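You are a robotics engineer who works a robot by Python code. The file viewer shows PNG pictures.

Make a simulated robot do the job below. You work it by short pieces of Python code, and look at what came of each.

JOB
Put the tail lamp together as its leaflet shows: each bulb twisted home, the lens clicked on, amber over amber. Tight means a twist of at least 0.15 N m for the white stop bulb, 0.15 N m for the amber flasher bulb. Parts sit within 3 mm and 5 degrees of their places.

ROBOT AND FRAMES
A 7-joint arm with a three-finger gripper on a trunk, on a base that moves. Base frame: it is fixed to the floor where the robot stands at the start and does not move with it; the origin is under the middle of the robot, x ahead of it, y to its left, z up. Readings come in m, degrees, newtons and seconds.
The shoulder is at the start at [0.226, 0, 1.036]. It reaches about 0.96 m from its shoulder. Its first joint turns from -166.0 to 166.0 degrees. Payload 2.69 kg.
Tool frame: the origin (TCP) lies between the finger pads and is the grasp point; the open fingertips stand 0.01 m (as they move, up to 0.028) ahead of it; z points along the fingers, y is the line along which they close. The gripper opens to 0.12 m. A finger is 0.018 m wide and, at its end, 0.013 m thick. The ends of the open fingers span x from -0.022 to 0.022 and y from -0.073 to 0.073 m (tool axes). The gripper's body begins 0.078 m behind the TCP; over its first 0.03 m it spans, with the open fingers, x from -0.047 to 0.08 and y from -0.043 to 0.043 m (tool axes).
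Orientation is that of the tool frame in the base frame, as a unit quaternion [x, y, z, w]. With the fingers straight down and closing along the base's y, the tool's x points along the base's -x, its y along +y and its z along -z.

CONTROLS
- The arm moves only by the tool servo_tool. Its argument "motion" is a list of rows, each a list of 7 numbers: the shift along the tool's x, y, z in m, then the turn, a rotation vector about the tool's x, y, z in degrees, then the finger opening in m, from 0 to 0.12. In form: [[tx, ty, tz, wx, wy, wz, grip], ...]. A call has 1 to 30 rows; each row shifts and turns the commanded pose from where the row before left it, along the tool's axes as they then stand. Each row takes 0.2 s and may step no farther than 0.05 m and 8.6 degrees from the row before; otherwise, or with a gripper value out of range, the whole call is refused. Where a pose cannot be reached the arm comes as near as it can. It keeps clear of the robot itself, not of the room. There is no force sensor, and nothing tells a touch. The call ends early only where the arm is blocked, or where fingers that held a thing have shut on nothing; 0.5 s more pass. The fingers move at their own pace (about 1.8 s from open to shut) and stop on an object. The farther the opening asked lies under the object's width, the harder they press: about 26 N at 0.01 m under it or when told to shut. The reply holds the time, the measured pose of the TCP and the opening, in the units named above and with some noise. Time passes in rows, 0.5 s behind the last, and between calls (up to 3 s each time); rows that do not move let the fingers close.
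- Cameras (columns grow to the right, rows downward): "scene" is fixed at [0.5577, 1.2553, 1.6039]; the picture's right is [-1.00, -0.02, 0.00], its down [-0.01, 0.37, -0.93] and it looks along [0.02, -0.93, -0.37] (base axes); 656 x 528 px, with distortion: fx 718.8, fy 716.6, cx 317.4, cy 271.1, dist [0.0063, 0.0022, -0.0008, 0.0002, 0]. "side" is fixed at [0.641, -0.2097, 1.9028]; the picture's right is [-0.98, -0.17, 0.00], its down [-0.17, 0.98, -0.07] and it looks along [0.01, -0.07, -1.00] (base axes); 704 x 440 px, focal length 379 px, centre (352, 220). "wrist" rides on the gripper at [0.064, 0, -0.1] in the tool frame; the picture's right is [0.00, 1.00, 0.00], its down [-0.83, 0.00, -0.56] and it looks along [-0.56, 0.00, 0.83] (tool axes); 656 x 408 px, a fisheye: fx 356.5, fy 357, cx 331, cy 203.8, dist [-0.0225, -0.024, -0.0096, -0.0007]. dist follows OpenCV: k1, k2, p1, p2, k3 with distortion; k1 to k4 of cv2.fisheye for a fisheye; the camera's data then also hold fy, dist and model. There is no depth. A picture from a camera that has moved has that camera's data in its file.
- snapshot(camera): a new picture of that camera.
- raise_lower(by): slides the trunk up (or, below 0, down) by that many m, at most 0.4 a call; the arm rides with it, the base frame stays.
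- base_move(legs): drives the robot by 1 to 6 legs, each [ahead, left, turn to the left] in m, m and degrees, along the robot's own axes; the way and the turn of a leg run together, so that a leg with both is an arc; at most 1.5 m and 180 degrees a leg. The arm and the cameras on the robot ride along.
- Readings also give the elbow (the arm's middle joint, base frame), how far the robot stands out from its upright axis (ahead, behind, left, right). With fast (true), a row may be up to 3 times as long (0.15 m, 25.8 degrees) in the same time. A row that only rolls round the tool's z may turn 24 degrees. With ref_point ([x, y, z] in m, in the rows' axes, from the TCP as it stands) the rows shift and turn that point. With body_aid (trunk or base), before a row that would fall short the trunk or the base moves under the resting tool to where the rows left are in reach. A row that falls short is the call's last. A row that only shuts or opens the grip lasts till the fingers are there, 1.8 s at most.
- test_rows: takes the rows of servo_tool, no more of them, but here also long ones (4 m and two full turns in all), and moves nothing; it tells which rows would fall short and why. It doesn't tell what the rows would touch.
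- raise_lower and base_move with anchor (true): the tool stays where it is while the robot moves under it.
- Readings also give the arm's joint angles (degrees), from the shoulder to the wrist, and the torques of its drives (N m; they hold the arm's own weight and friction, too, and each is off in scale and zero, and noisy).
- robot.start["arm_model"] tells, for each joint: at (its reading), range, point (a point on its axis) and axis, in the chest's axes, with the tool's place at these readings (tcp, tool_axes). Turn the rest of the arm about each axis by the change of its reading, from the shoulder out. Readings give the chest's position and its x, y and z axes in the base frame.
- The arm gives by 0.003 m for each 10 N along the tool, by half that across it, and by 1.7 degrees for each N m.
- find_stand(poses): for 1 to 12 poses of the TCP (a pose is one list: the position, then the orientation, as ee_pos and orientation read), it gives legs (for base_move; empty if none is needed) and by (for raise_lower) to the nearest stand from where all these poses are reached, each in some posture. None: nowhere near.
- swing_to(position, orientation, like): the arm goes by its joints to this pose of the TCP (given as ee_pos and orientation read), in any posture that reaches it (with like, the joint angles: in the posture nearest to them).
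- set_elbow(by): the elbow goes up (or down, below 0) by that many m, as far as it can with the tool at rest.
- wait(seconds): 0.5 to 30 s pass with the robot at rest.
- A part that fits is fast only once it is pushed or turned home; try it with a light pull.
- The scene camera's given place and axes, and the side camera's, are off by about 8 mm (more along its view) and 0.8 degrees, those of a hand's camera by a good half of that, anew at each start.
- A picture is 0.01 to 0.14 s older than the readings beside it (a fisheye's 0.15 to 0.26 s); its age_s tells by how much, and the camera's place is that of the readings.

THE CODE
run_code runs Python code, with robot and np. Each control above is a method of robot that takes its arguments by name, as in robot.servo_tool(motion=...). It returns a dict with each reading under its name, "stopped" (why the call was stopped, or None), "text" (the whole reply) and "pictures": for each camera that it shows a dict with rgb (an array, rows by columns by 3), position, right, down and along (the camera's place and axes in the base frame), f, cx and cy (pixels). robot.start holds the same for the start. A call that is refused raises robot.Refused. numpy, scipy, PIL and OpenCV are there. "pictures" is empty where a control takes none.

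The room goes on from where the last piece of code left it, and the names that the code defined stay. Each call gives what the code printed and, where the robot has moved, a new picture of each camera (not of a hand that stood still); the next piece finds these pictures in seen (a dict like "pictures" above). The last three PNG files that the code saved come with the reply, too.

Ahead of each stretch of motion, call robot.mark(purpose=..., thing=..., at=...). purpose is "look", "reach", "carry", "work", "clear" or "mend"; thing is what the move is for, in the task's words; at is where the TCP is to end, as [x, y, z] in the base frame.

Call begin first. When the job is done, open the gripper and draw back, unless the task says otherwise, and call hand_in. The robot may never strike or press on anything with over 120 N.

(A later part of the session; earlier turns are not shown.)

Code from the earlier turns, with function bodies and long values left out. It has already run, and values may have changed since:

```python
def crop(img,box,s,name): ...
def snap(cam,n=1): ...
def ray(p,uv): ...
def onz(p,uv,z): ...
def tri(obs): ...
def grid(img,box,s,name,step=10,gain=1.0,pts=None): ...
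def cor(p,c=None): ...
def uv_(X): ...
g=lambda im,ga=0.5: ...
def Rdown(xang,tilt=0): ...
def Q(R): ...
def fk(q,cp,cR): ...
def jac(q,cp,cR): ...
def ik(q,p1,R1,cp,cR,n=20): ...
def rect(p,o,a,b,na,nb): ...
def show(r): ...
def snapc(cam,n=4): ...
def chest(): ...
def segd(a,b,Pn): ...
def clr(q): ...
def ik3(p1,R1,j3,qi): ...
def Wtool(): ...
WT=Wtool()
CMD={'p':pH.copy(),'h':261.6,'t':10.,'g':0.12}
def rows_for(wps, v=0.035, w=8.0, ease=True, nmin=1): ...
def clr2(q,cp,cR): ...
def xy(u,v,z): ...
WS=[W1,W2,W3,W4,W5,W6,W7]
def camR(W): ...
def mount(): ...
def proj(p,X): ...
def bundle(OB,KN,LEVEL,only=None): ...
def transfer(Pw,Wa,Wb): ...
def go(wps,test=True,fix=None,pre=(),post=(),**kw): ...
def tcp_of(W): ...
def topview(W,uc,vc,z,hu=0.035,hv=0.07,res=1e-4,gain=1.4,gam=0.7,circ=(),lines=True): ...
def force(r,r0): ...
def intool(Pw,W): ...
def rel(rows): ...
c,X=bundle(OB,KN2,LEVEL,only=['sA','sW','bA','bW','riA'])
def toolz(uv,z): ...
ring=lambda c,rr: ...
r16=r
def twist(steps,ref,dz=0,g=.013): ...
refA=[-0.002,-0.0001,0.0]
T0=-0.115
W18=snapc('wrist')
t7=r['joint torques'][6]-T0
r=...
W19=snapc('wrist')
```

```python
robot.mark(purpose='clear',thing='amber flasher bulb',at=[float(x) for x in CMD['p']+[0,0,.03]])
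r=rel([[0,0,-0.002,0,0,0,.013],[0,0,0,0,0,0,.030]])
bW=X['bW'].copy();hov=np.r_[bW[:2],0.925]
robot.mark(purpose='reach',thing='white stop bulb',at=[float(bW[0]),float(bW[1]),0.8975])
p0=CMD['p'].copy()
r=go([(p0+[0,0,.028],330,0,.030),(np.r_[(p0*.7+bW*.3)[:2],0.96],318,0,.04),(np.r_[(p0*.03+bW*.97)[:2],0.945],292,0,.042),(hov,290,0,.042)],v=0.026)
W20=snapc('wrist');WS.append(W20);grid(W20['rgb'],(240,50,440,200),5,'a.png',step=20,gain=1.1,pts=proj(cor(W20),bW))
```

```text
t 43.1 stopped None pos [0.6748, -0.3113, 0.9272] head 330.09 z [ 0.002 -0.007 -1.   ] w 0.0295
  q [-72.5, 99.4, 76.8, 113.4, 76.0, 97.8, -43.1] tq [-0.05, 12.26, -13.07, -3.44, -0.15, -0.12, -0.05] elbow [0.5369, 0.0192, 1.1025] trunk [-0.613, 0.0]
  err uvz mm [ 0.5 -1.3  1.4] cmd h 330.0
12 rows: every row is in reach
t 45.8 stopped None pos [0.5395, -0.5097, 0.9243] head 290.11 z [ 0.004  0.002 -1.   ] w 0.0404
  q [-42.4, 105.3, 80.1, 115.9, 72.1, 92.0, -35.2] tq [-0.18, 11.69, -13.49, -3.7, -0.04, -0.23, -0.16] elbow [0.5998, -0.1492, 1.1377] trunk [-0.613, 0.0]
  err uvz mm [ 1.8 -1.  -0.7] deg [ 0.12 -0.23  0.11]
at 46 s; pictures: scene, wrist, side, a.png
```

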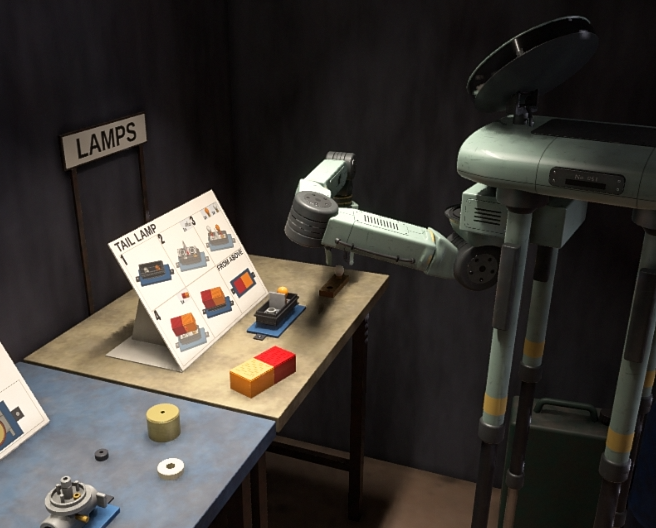

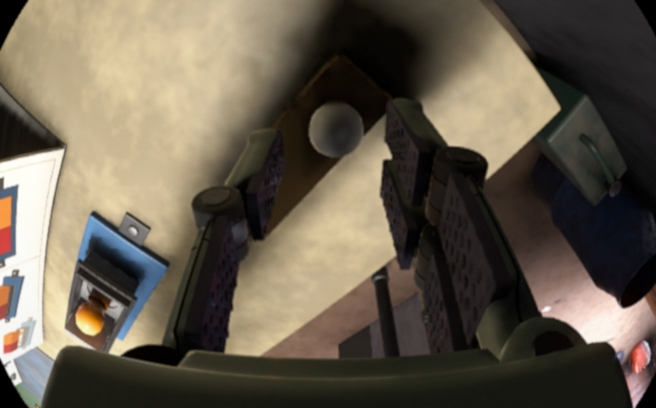

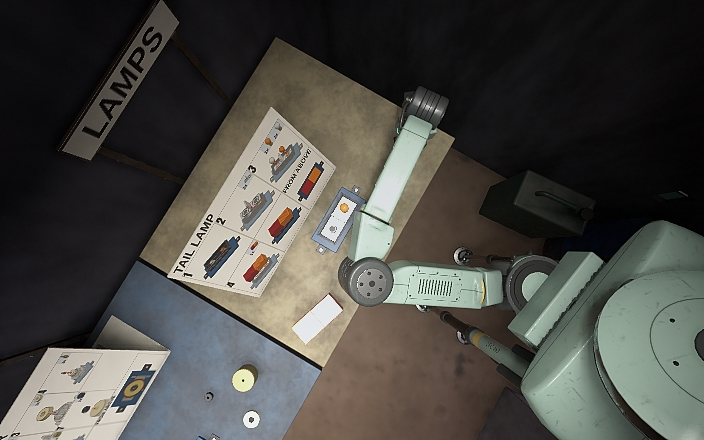

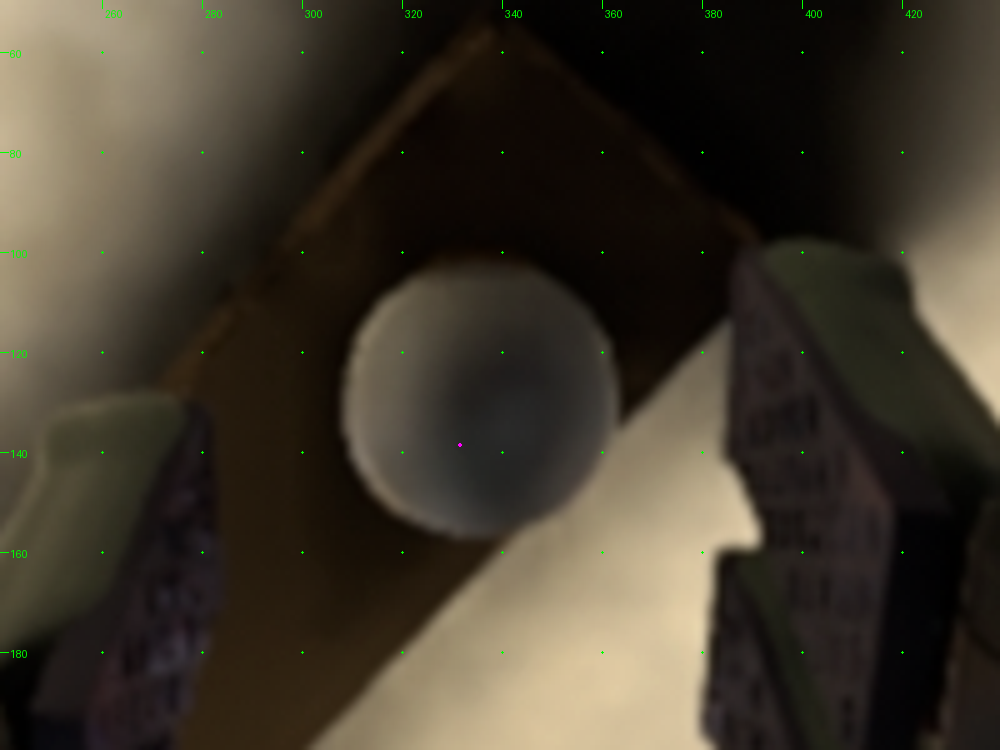

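```python
print(tcp_of(W20)[0],proj(cor(W20),np.array([X['scrA'],X['tc1']])))
bt=toolz((335.7,129.5),0.9247-0.8755);print(bt)
d=bt-[-0.0003,0.0003,0.0215]
r=rel([[d[0]*.6,d[1]*.6,d[2]*.3,0,0,0,.038],[d[0]*.4,d[1]*.4,d[2]*.45,0,0,0,.037],[0,0,d[2]*.25,0,0,0,.037]])
W21=snapc('wrist');WS.append(W21);grid(W21['rgb'],(240,70,440,220),5,'a.png',step=20,gain=1.4,pts=proj(cor(WT),np.array([0,0.0003,0.0215])));print(tcp_of(W21)[0])
```

```text
[ 0.5383 -0.5117  0.9251] [[132.0314 237.7093]
 [557.3918 109.7028]]
[0.0008 0.0014 0.0492]
t 46.9 stopped None pos [0.5362, -0.5109, 0.8979] head 290.11 z [ 0.003  0.    -1.   ] w 0.0378
  q [-42.1, 103.7, 83.0, 117.3, 74.9, 89.8, -36.0] tq [-0.1, 12.3, -13.57, -3.2, -0.26, -0.07, -0.07] elbow [0.5998, -0.1565, 1.1271] trunk [-0.613, 0.0]
  err uvz mm [-0.7 -1.7  0.6] cmd h 290.0
[ 0.536  -0.5109  0.8984]
at 47 s; pictures: scene, wrist, side, a.png
```

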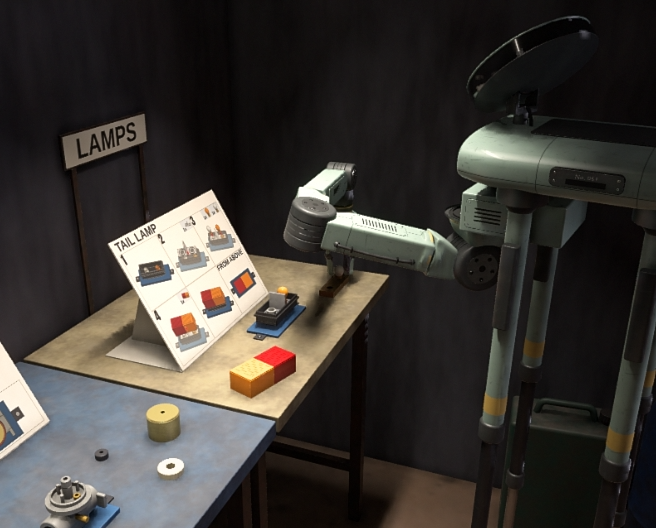

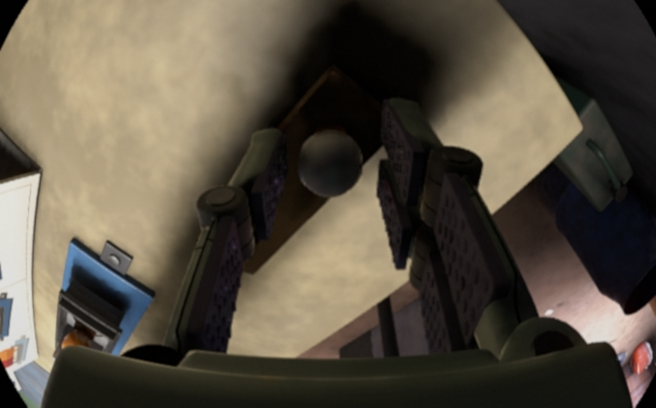

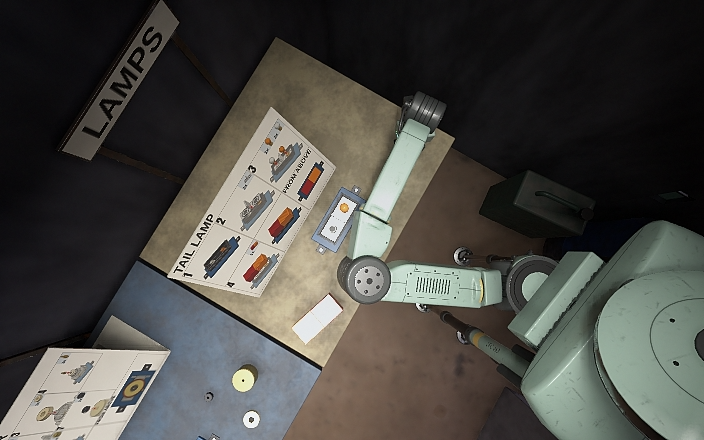

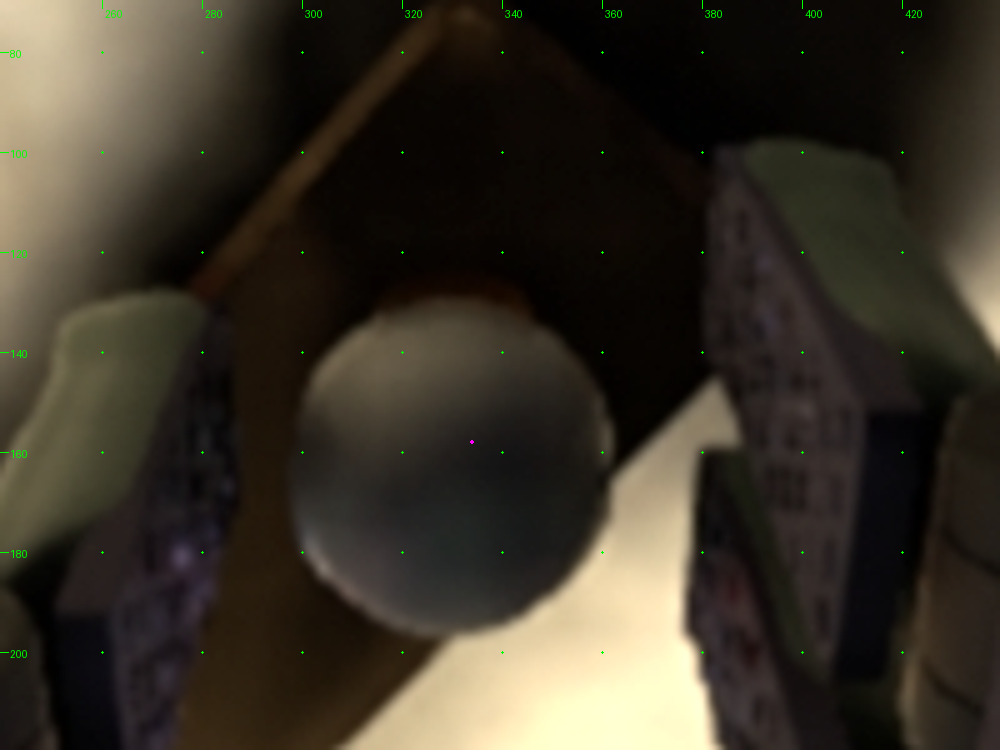

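```python
W22=snapc('wrist');grid(W22['rgb'],(240,70,440,220),5,'a.png',step=20,gain=1.4,pts=proj(cor(WT),np.array([0,0.0003,0.0215])));print(tcp_of(W22)[0],W22['age_s'])
```

```text
[ 0.536  -0.5109  0.8984] 0.209
at 47 s; pictures: a.png
```

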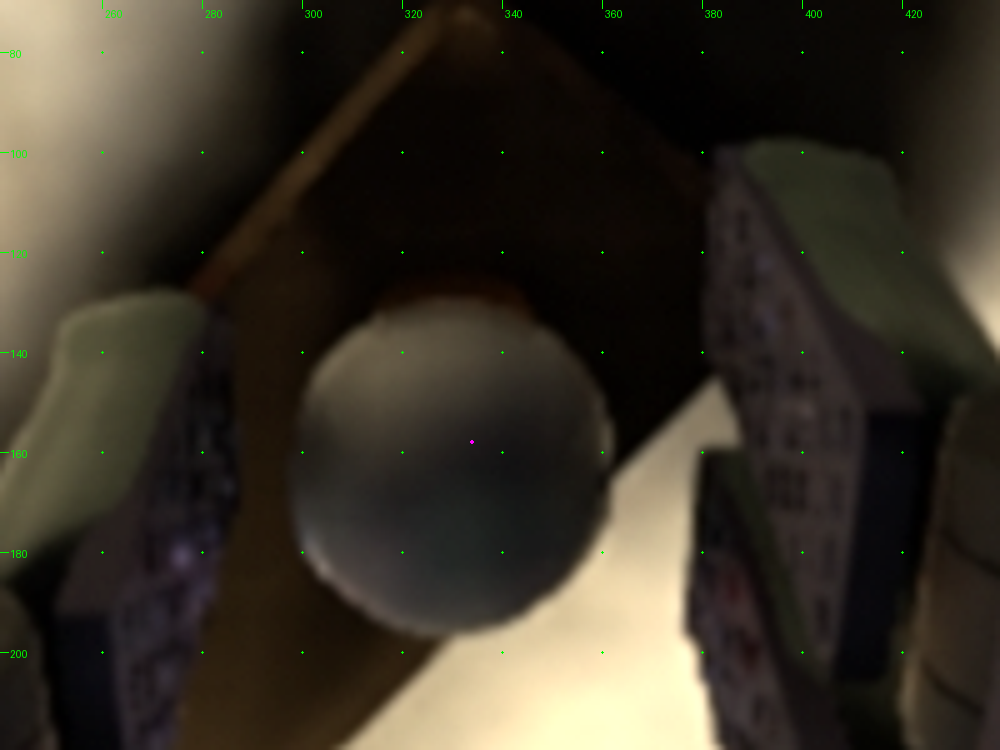

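```python
r=rel([[-0.0018,-0.0013,0,0,0,0,.033],[0,0,0,0,0,0,.03],[0,0,0,0,0,0,.013]])
W23=snapc('wrist');grid(W23['rgb'],(240,70,440,220),4,'b.png',step=20,gain=1.6,pts=proj(cor(WT),np.array([0,0.0003,0.0215])))
sW=X['sW'].copy()
if 0.021<r['width']<0.027:
    robot.mark(purpose='carry',thing='white stop bulb',at=[float(sW[0]),float(sW[1]),0.921])
    p0=CMD['p'].copy()
    r=go([(p0+[0,0,.03],290,0,.013),(np.r_[(p0*.6+sW*.4)[:2],0.985],275,0,.013),(np.r_[(p0*.04+sW*.96)[:2],0.985],252,0,.013),(np.r_[sW[:2],0.965],250,0,.013),(np.r_[sW[:2],0.944],250,0,.013)],v=0.026,post=[[0,0,0,0,0,0,.013]])
    W24=snapc('wrist');WS.append(W24);C24=snapc('scene',8)
    grid(W24['rgb'],(280,70,390,205),8,'a.png',step=10,gain=1.2,pts=np.r_[proj(cor(WT),ring([0,0,.055],.0072))]);print(tcp_of(W24)[0])
    grid(C24['rgb'],(245,255,300,325),12,'c.png',gain=1.5)
```

```text
t 48.0 stopped None pos [0.5385, -0.5086, 0.8986] head 289.95 z [ 0.003  0.    -1.   ] w 0.0239
  q [-42.5, 103.7, 82.9, 117.5, 74.9, 89.8, -35.8] tq [0.36, 12.0, -13.13, -3.66, -0.13, -0.13, -0.13] elbow [0.6024, -0.1544, 1.1287] trunk [-0.613, 0.0]
  err uvz mm [ 0.8 -0.9  1.3] cmd h 290.0
17 rows: every row is in reach
t 51.6 stopped None pos [0.6953, -0.2507, 0.9455] head 249.96 z [ 0.003  0.002 -1.   ] w 0.0239
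  q [-80.3, 103.9, 77.7, 110.8, 72.7, 96.3, 47.2] tq [0.72, 12.27, -13.14, -3.82, -0.14, -0.15, -0.18] elbow [0.5034, 0.0527, 1.1302] trunk [-0.613, 0.0]
  err uvz mm [ 0.7 -1.7  1.5] deg [ 0.13 -0.19 -0.04]
[ 0.6959 -0.2505  0.9446]
at 52 s; pictures: scene, wrist, side, b.png, a.png, c.png
```

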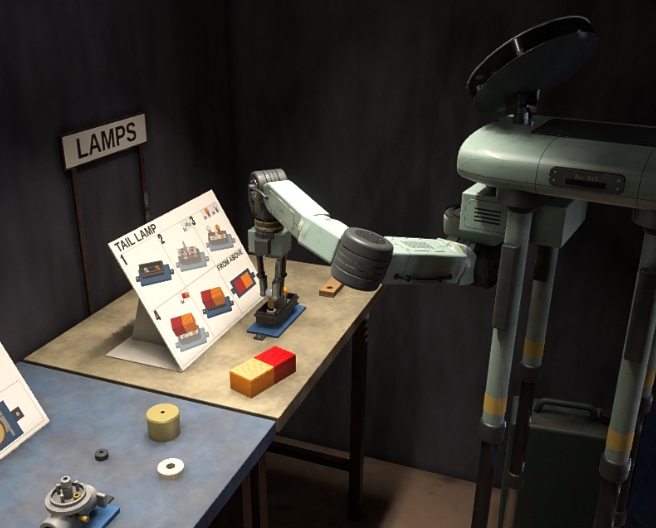

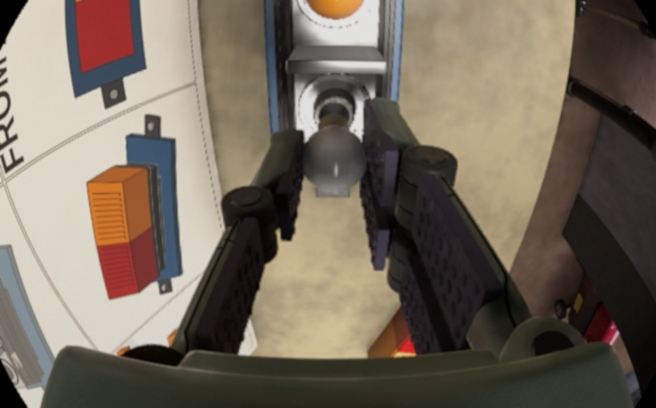

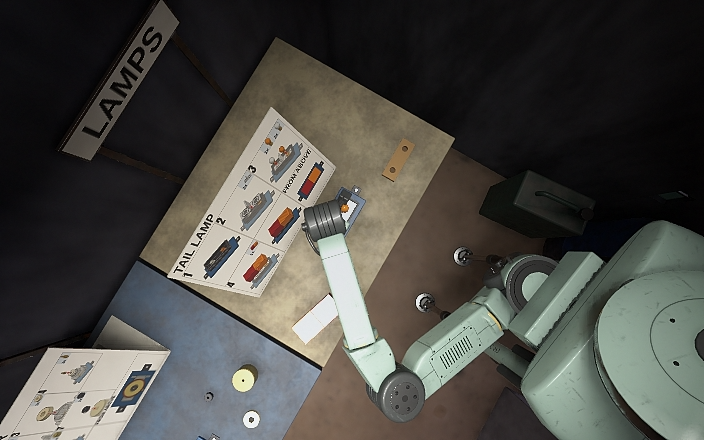

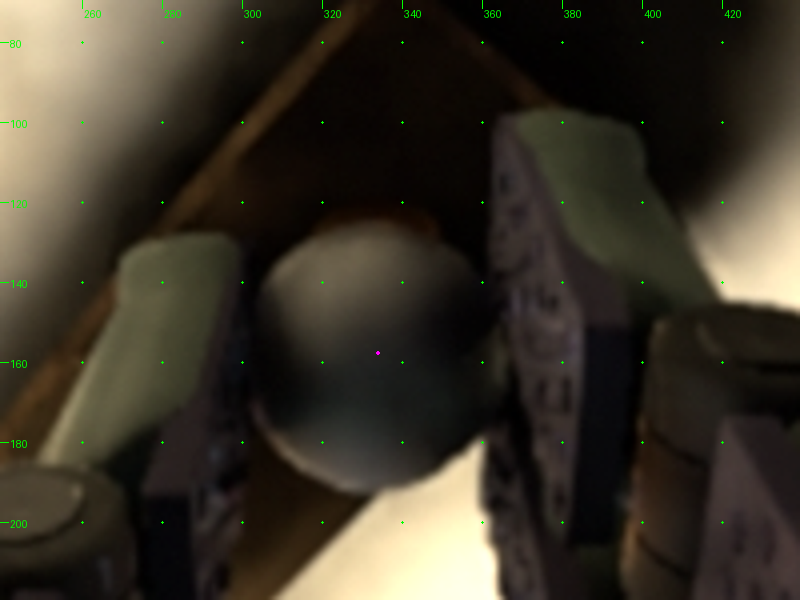

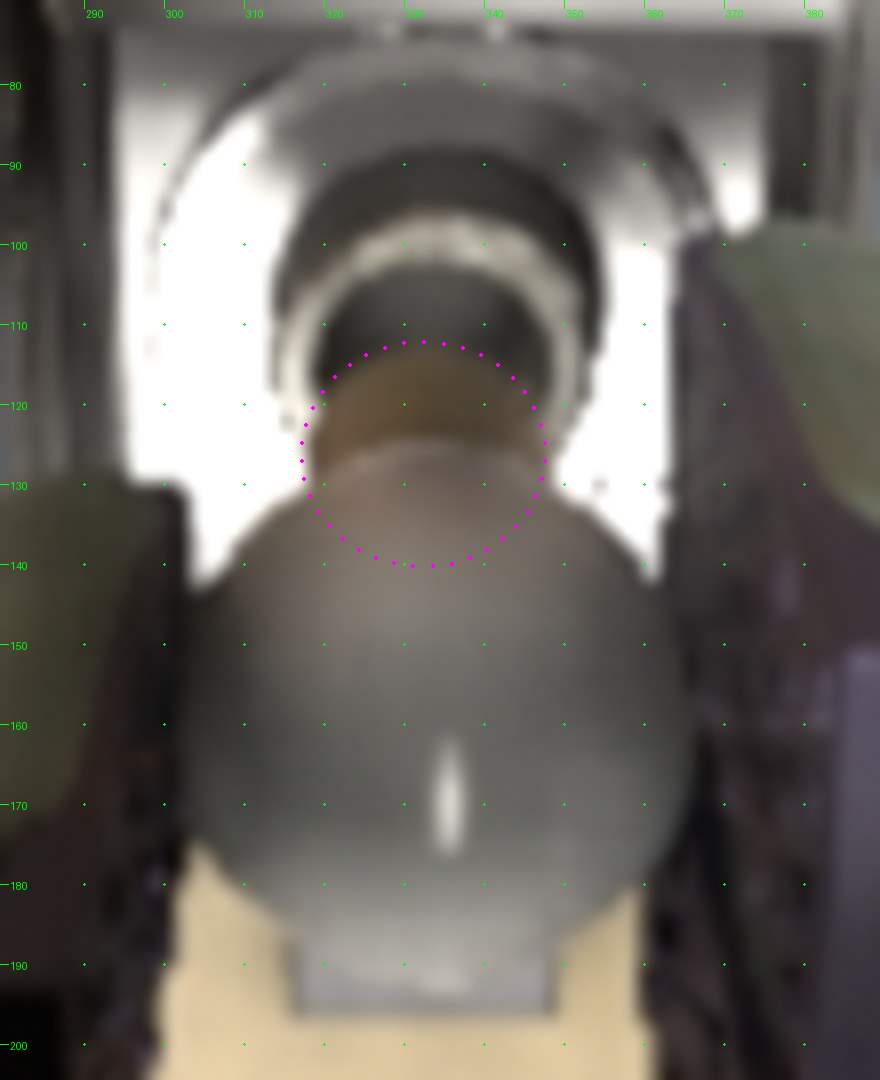

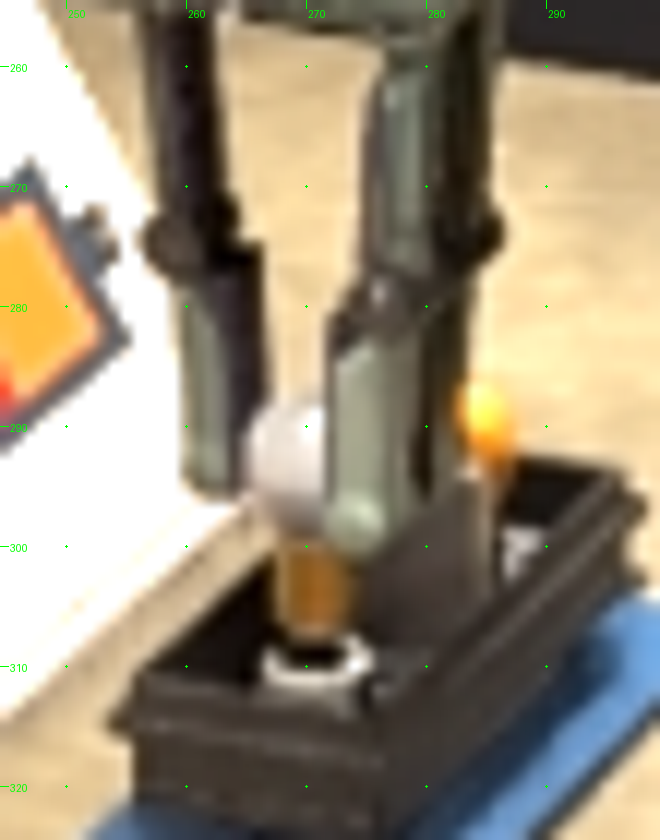

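```python
sk=toolz((333.6,115.7),0.0663);ft=toolz((333,113.3),0.0555)-[0.0072,0,0];print(sk,ft);d=sk-ft
r24=r
r=rel([[d[0],d[1],0.004,0,0,0,.013],[0,0,0.004,0,0,0,.013]])
W25=snapc('wrist');WS.append(W25)
grid(W25['rgb'],(295,80,370,150),13,'a.png',step=10,gain=1.3,pts=np.r_[proj(cor(WT),ring([ft[0],ft[1],.0583],.0105)),proj(cor(WT),ring([ft[0],ft[1],.0583],.0078))])
print(tcp_of(W25)[0])
```

```text
[0.0014 0.0007 0.0663] [-0.0007  0.0002  0.0555]
t 52.3 stopped None pos [0.694, -0.2536, 0.9373] head 250.05 z [ 0.002  0.001 -1.   ] w 0.0239
  q [-80.3, 103.4, 78.3, 111.4, 73.4, 95.6, 46.7] tq [0.36, 12.21, -12.87, -3.39, -0.04, -0.2, -0.18] elbow [0.5021, 0.0505, 1.1283] trunk [-0.613, 0.0]
  err uvz mm [ 0.9 -2.7  1.3] cmd h 250.0
[ 0.6949 -0.2522  0.9361]
at 52 s; pictures: scene, wrist, side, a.png
```

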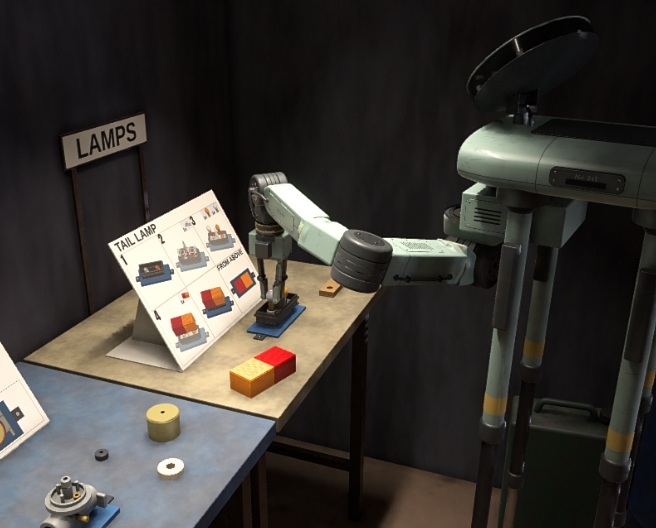

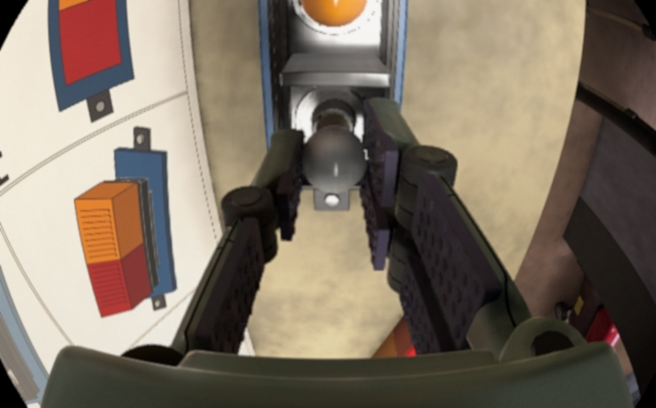

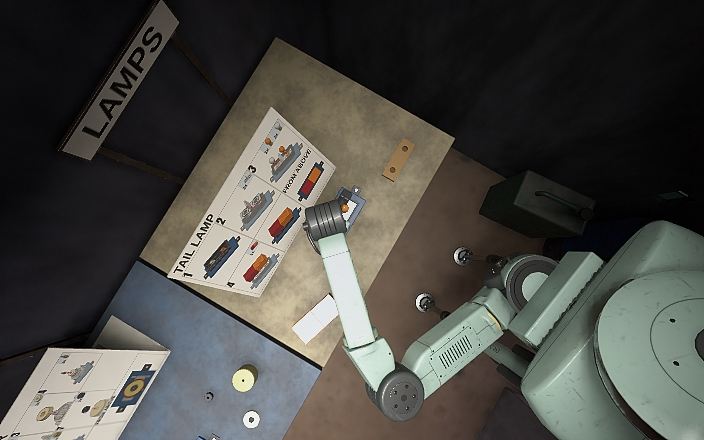

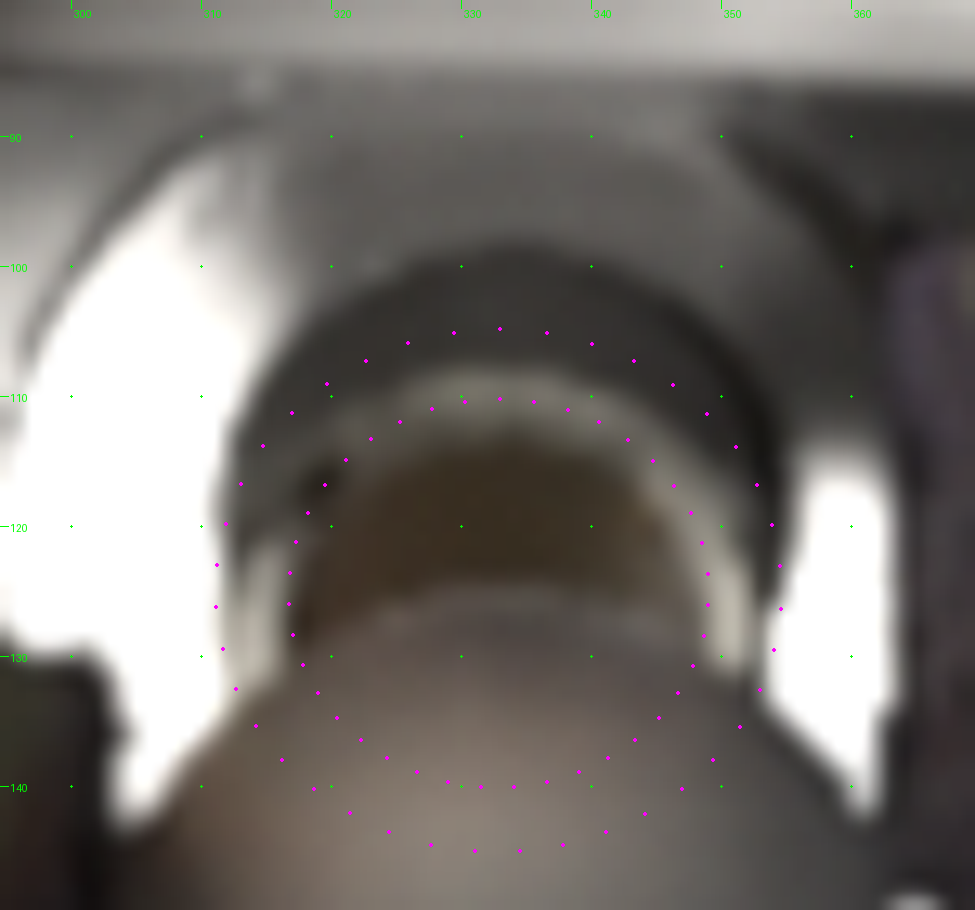

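```python
r25=r
r=rel([[-0.0011,-0.0003,0.0003,0,0,0,.013],[0,0,0.0015,0,0,0,.013],[0,0,0.003,0,0,0,.013],[0,0,0.002,0,0,0,.013]]);f=force(r,r25);print(f)
if f[2]<4:
    r=rel([[0,0,0.004,0,0,0,.013],[0,0,0.004,0,0,0,.013],[0,0,0.003,0,0,0,.013]]);print(force(r,r25))
W26=snapc('wrist');WS.append(W26);print(tcp_of(W26)[0])
grid(W26['rgb'],(240,60,440,230),5,'a.png',step=20,gain=1.3,pts=[(334,158)])
```

```text
t 53.4 stopped None pos [0.6963, -0.252, 0.9307] head 250.05 z [ 0.002  0.001 -1.   ] w 0.0239
  q [-80.4, 102.9, 79.0, 111.7, 74.0, 95.2, 46.8] tq [0.36, 12.33, -13.43, -3.36, -0.16, -0.21, -0.09] elbow [0.5001, 0.0516, 1.1239] trunk [-0.613, 0.0]
  err uvz mm [ 2.2 -1.5  1.5] cmd h 250.0
[ 0.4  0.1 -1.3]
t 54.2 stopped None pos [0.695, -0.2513, 0.9216] head 250.05 z [ 0.002  0.001 -1.   ] w 0.0239
  q [-80.5, 102.3, 79.8, 112.3, 75.0, 94.5, 46.6] tq [1.58, 11.04, -10.0, -2.06, -0.99, 0.08, -0.15] elbow [0.5042, 0.0527, 1.1192] trunk [-0.613, 0.0]
  err uvz mm [ 0.7 -1.3  3.4] cmd h 250.0
[2.8 1.3 6.4]
[ 0.6956 -0.2503  0.9206]
at 54 s; pictures: scene, wrist, side, a.png
```

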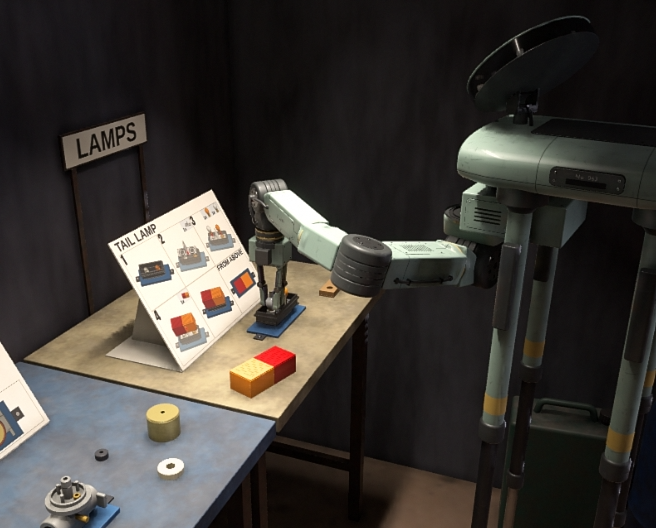

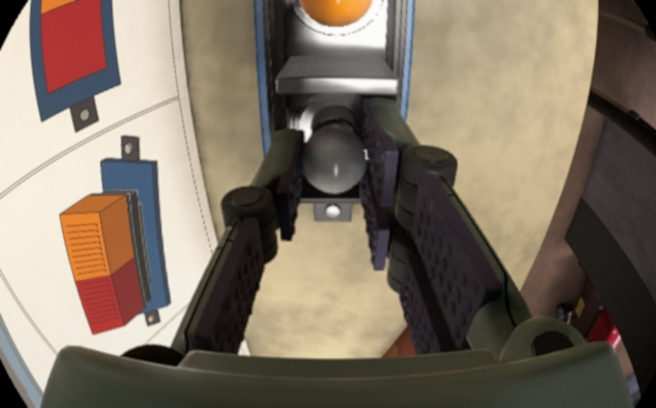

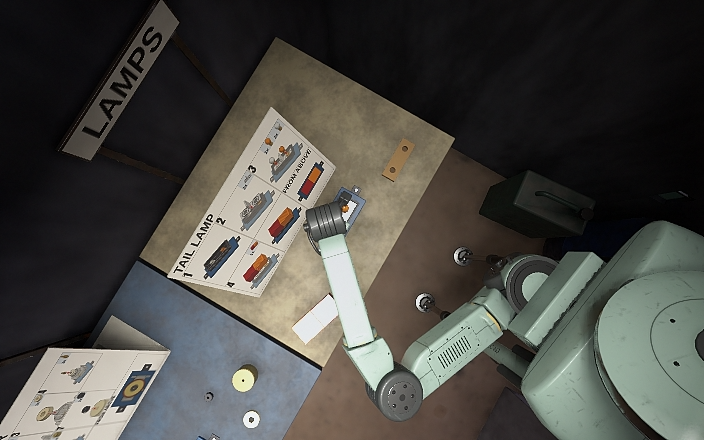

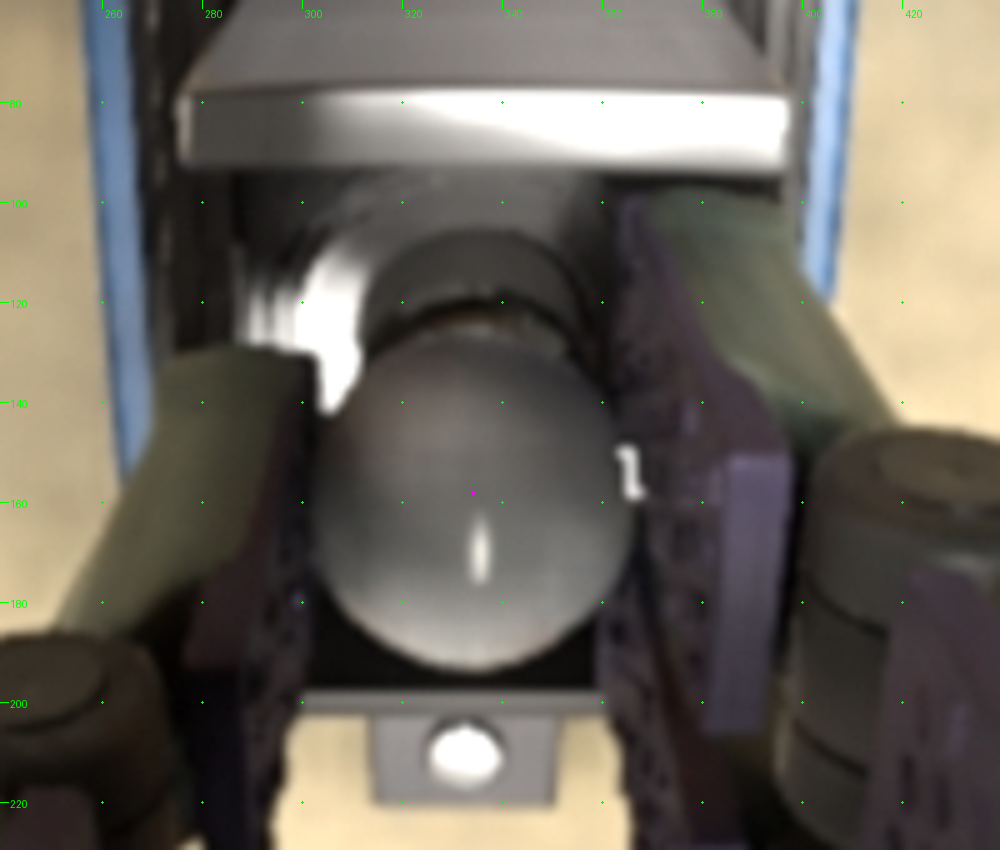

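```python
robot.mark(purpose='work',thing='white stop bulb',at=[float(x) for x in r['ee_pos']])
refW=[-0.0005,0.0002,0.0]
r=twist([10,15,15,15,15,10,10],refW,dz=0.0012);t7=r['joint torques'][6]-T0;print('twist',round(t7,2),force(r,r25))
r=twist([5,5],refW);t8=r['joint torques'][6]-T0;print('twist',round(t8,2),force(r,r25))
if t8>0.2:
    r=rel([[0,0,-0.003,0,0,0,.013],[0,0,-0.0025,0,0,0,.013]]);print('twist',round(r['joint torques'][6]-T0,2),force(r,r25))
W27=snapc('wrist');grid(W27['rgb'],(160,60,440,260),4,'a.png',step=20,gain=1.4,pts=[(334,160)]);print(tcp_of(W27)[0])
```

```text
t 56.0 stopped None pos [0.6951, -0.249, 0.9206] head 160.19 z [ 0.002  0.002 -1.   ] w 0.0239
  q [-79.8, 98.1, 77.2, 112.4, 77.8, 98.6, 135.3] tq [1.66, 10.84, -10.33, -1.24, -0.41, -0.83, 0.18] elbow [0.5114, 0.0541, 1.0954] trunk [-0.613, 0.0]
  err uvz mm [0.7 0.6 3.6] cmd h 160.0
twist 0.29 [2.7 2.6 6.4]
t 56.8 stopped None pos [0.6955, -0.2492, 0.9201] head 150.57 z [ 0.002 -0.001 -1.   ] w 0.0239
  q [-79.5, 97.4, 76.8, 112.2, 78.2, 99.3, 144.9] tq [1.85, 10.92, -10.06, -1.0, -0.9, -0.2, 0.35] elbow [0.5092, 0.0515, 1.0912] trunk [-0.613, 0.0]
  err uvz mm [1.2 0.4 3.1] cmd h 150.0
twist 0.46 [4.8 2.2 6.1]
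t 57.4 stopped None pos [0.6955, -0.2493, 0.9201] head 150.57 z [ 0.001  0.002 -1.   ] w 0.0239
  q [-79.5, 97.4, 76.7, 112.3, 78.1, 99.4, 145.0] tq [1.79, 14.06, -17.15, -2.11, -1.53, 0.0, 0.32] elbow [0.5092, 0.0515, 1.0912] trunk [-0.613, 0.0]
  err uvz mm [ 1.2  0.3 -2.4] cmd h 150.0
twist 0.43 [  6.1   2.5 -11.6]
[ 0.6946 -0.2491  0.92  ]
at 57 s; pictures: scene, wrist, side, a.png
```

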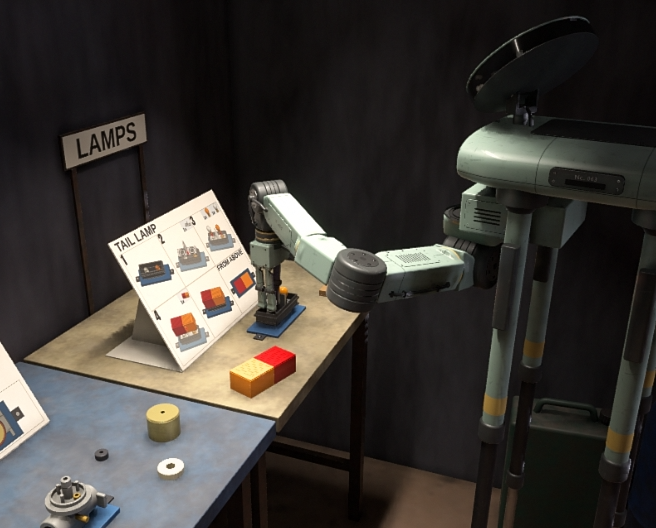

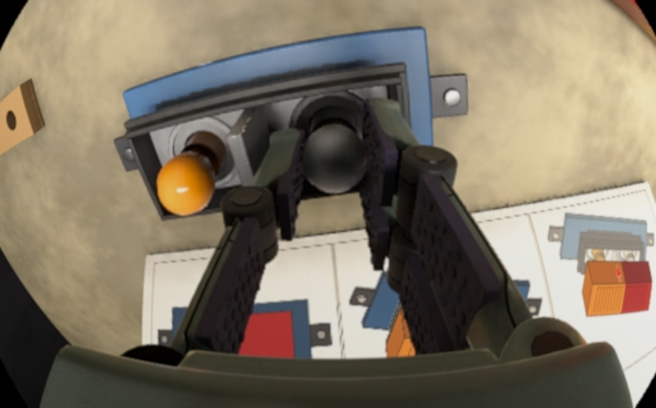

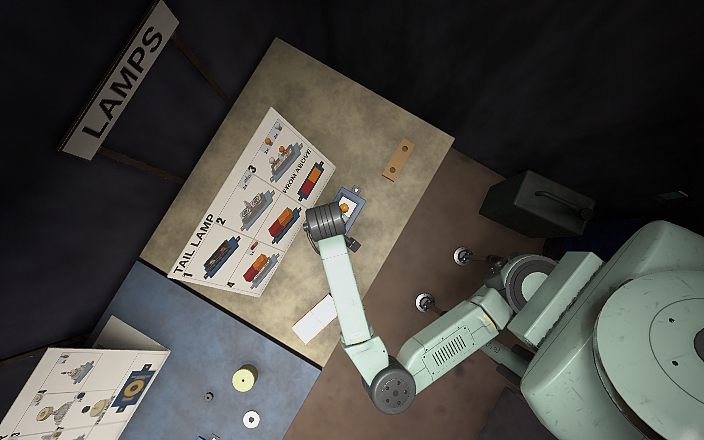

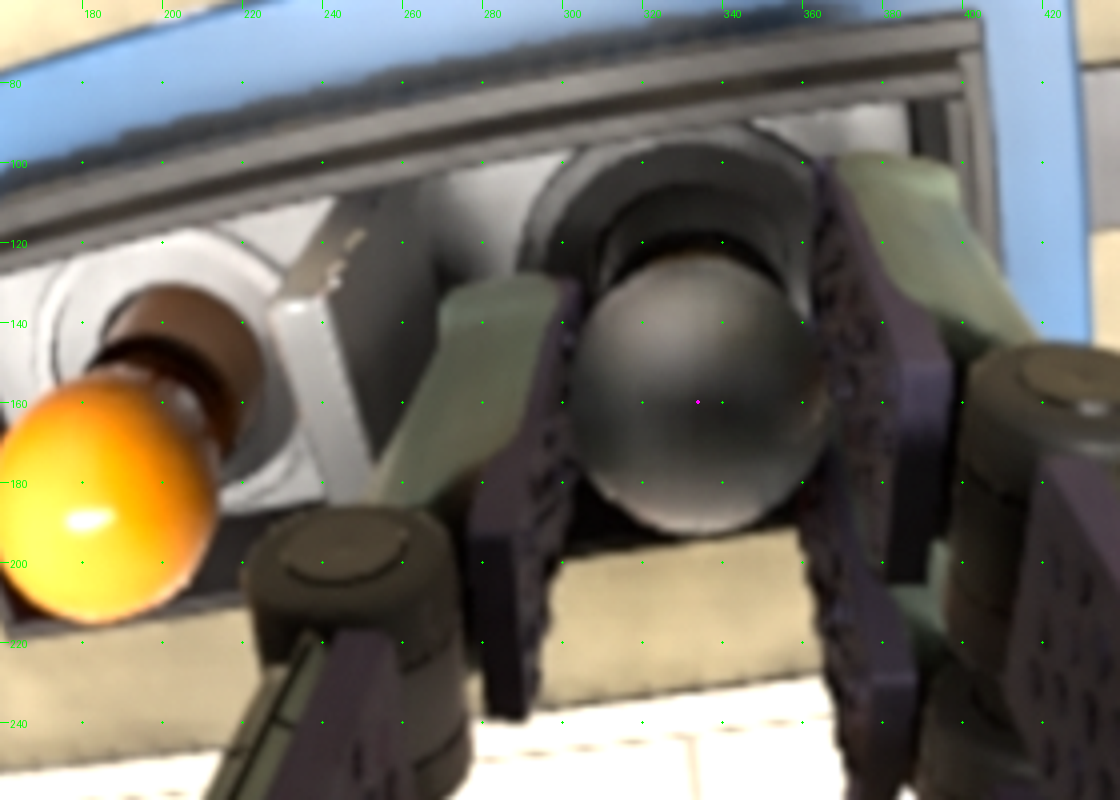

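```python
robot.mark(purpose='clear',thing='white stop bulb',at=[float(x) for x in CMD['p']+[0,0,.03]])
r=rel([[0,0.0007,-0.001,0,0,0,.013],[0,0,0,0,0,0,.029]])
LC=np.array([X[k] for k in('lRL','lRR','lAR','lAL')]);lc=LC.mean(0);d=LC[0]+LC[1]-LC[2]-LC[3];hL=np.degrees(np.arctan2(d[1],d[0]))%360;print(lc,hL,np.linalg.norm(d)/2,np.linalg.norm(LC[0]-LC[1]))
robot.mark(purpose='reach',thing='lens',at=[float(lc[0]),float(lc[1]),0.884])
p0=CMD['p'].copy()
r=go([(p0+[0,0,.028],150,0,.029),(np.r_[(p0*.7+lc*.3)[:2],0.965],175,0,.05),(np.r_[(p0*.03+lc*.97)[:2],0.955],hL-4,0,.082),(np.r_[lc[:2],0.935],hL,0,.082)],v=0.028,post=[[0,0,0,0,0,0,.082]])
W28=snapc('wrist');WS.append(W28);C28=snapc('scene',8)
grid(W28['rgb'],(200,0,470,270),4,'a.png',step=20,gain=1.1,pts=proj(cor(W28),LC))
grid(C28['rgb'],(240,275,310,345),12,'b.png',gain=1.3)
```

```text
t 58.8 stopped None pos [0.6949, -0.2506, 0.9234] head 149.84 z [ 0.002 -0.001 -1.   ] w 0.0296
  q [-79.6, 97.5, 76.3, 112.1, 77.7, 99.6, 145.6] tq [-0.17, 12.6, -13.19, -2.48, 0.04, -0.19, -0.16] elbow [0.5093, 0.0524, 1.0936] trunk [-0.613, 0.0]
  err uvz mm [ 1.  -1.8 -0.1] cmd h 150.0
[ 0.6905 -0.0064  0.8785] 232.87489215579734 0.133157332630024 0.0576161809948681
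14 rows: every row is in reach
t 61.9 stopped None pos [0.6909, -0.0084, 0.9348] head 232.82 z [-0.    -0.004 -1.   ] w 0.0806
  q [-107.9, 104.7, 81.2, 105.2, 73.2, 94.2, 98.1] tq [0.69, 13.52, -13.67, -3.3, -0.19, 0.04, -0.15] elbow [0.361, 0.1393, 1.1339] trunk [-0.613, 0.0]
  err uvz mm [ 1.1 -1.7 -0.2] deg [-0.26  0.   -0.05]
at 62 s; pictures: scene, wrist, side, a.png, b.png
```

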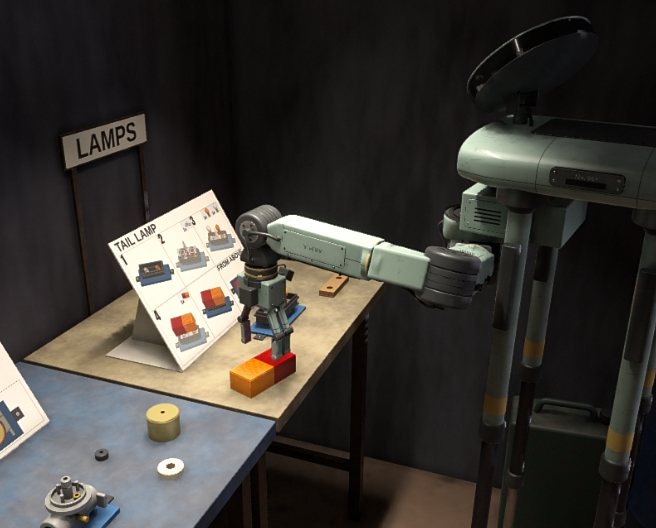

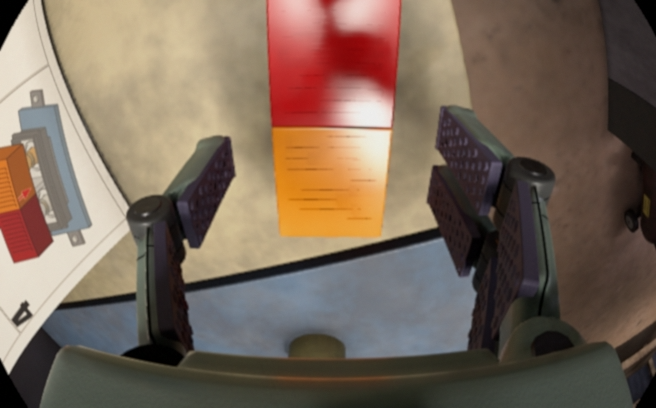

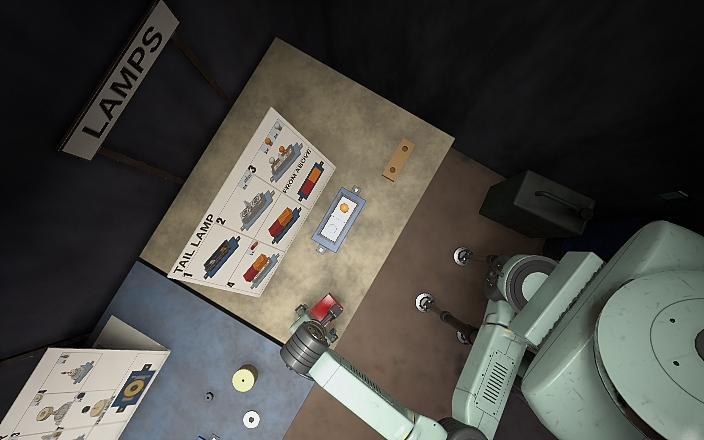

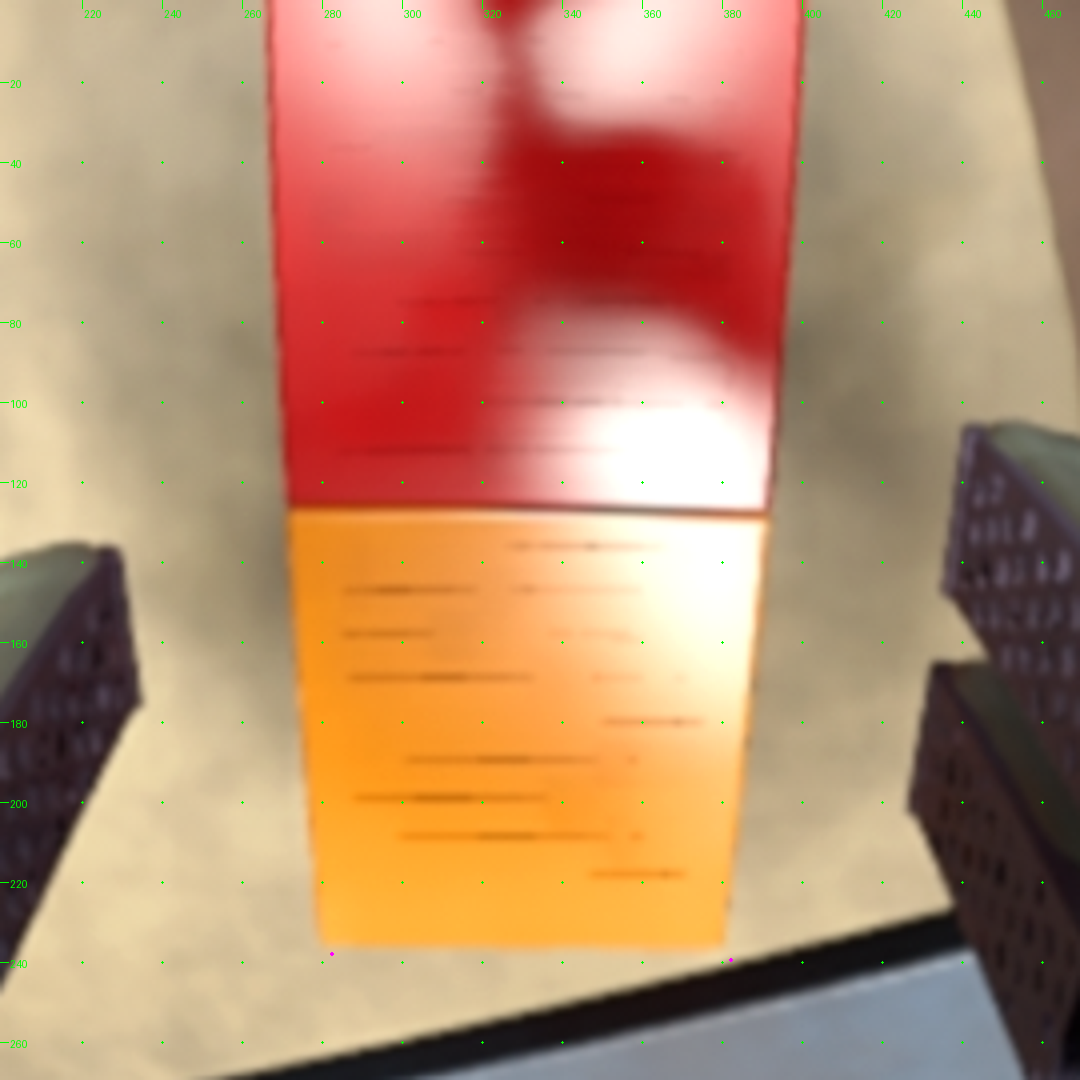

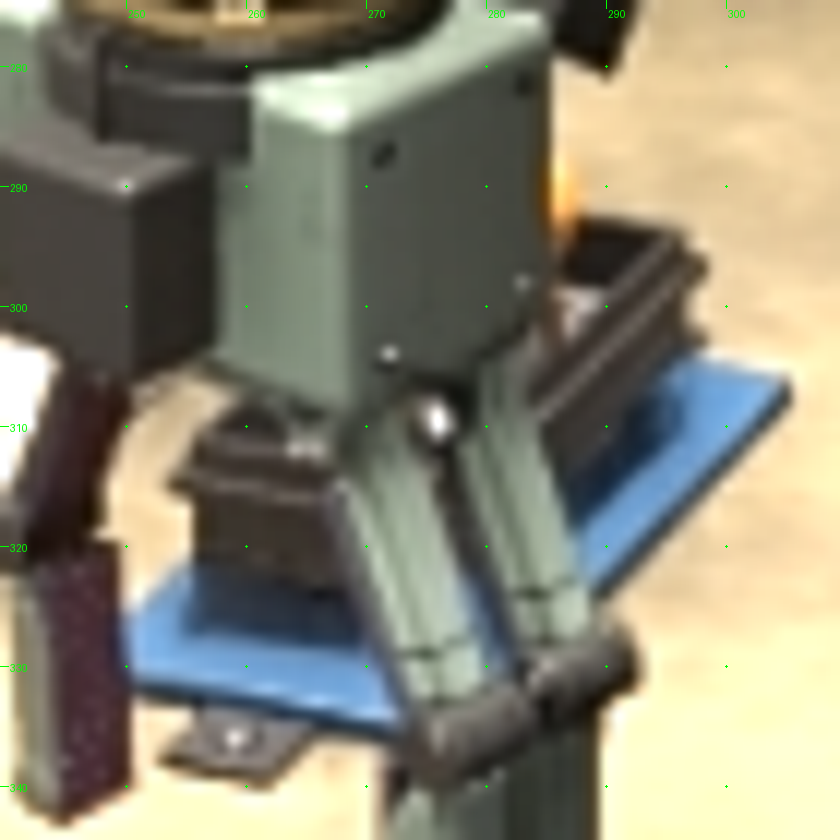

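```python
S28=snapc('side',6);grid(S28['rgb'],(305,178,375,260),10,'b.png')
zl=(tcp_of(W28)[0][2]+W28['ee'][2])/2-lc[2]
T=np.array([toolz(uv,zl) for uv in [(271,126.5),(392.5,128),(279.5,236.3),(380.8,237),(265.5,0),(401,0)]]);print(T)
mid=T[:2].mean(0);ax=T[4:].mean(0)-T[2:4].mean(0);yaw=np.degrees(np.arctan2(ax[1],ax[0]));print(mid,yaw)
pL=CMD['p']+Rdown(hL)@(mid-[0,0,0.004])
r=go([(pL+[0,0,.025],hL-yaw,0,.078),(pL,hL-yaw,0,.074)],v=0.014,post=[[0,0,0,0,0,0,.074]])
W29=snapc('wrist');WS.append(W29);grid(W29['rgb'],(200,0,470,330),3.3,'a.png',step=20,gain=1.1,pts=proj(cor(WT),np.array([0,0,0.004])));print(tcp_of(W28)[0],tcp_of(W29)[0])
```

```text
[[-0.     -0.0295  0.056 ]
 [-0.0007  0.029   0.056 ]
 [-0.0673 -0.0303  0.056 ]
 [-0.0678  0.0284  0.056 ]
 [ 0.0609 -0.0291  0.056 ]
 [ 0.0612  0.0294  0.056 ]]
[-0.0004 -0.0003  0.056 ] 0.49426911428198195
6 rows: every row is in reach
t 63.4 stopped None pos [0.6918, -0.0087, 0.8826] head 232.46 z [-0.    -0.004 -1.   ] w 0.0749
  q [-107.8, 101.1, 85.9, 107.4, 78.0, 90.4, 97.5] tq [-0.27, 12.98, -13.29, -2.64, -0.01, -0.16, -0.13] elbow [0.3613, 0.1406, 1.109] trunk [-0.613, 0.0]
  err uvz mm [ 1.7 -2.  -0.4] deg [-0.26  0.    0.08]
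[ 0.6896 -0.0074  0.9343] [ 0.692  -0.0093  0.8832]
at 63 s; pictures: scene, wrist, side, b.png, a.png
```

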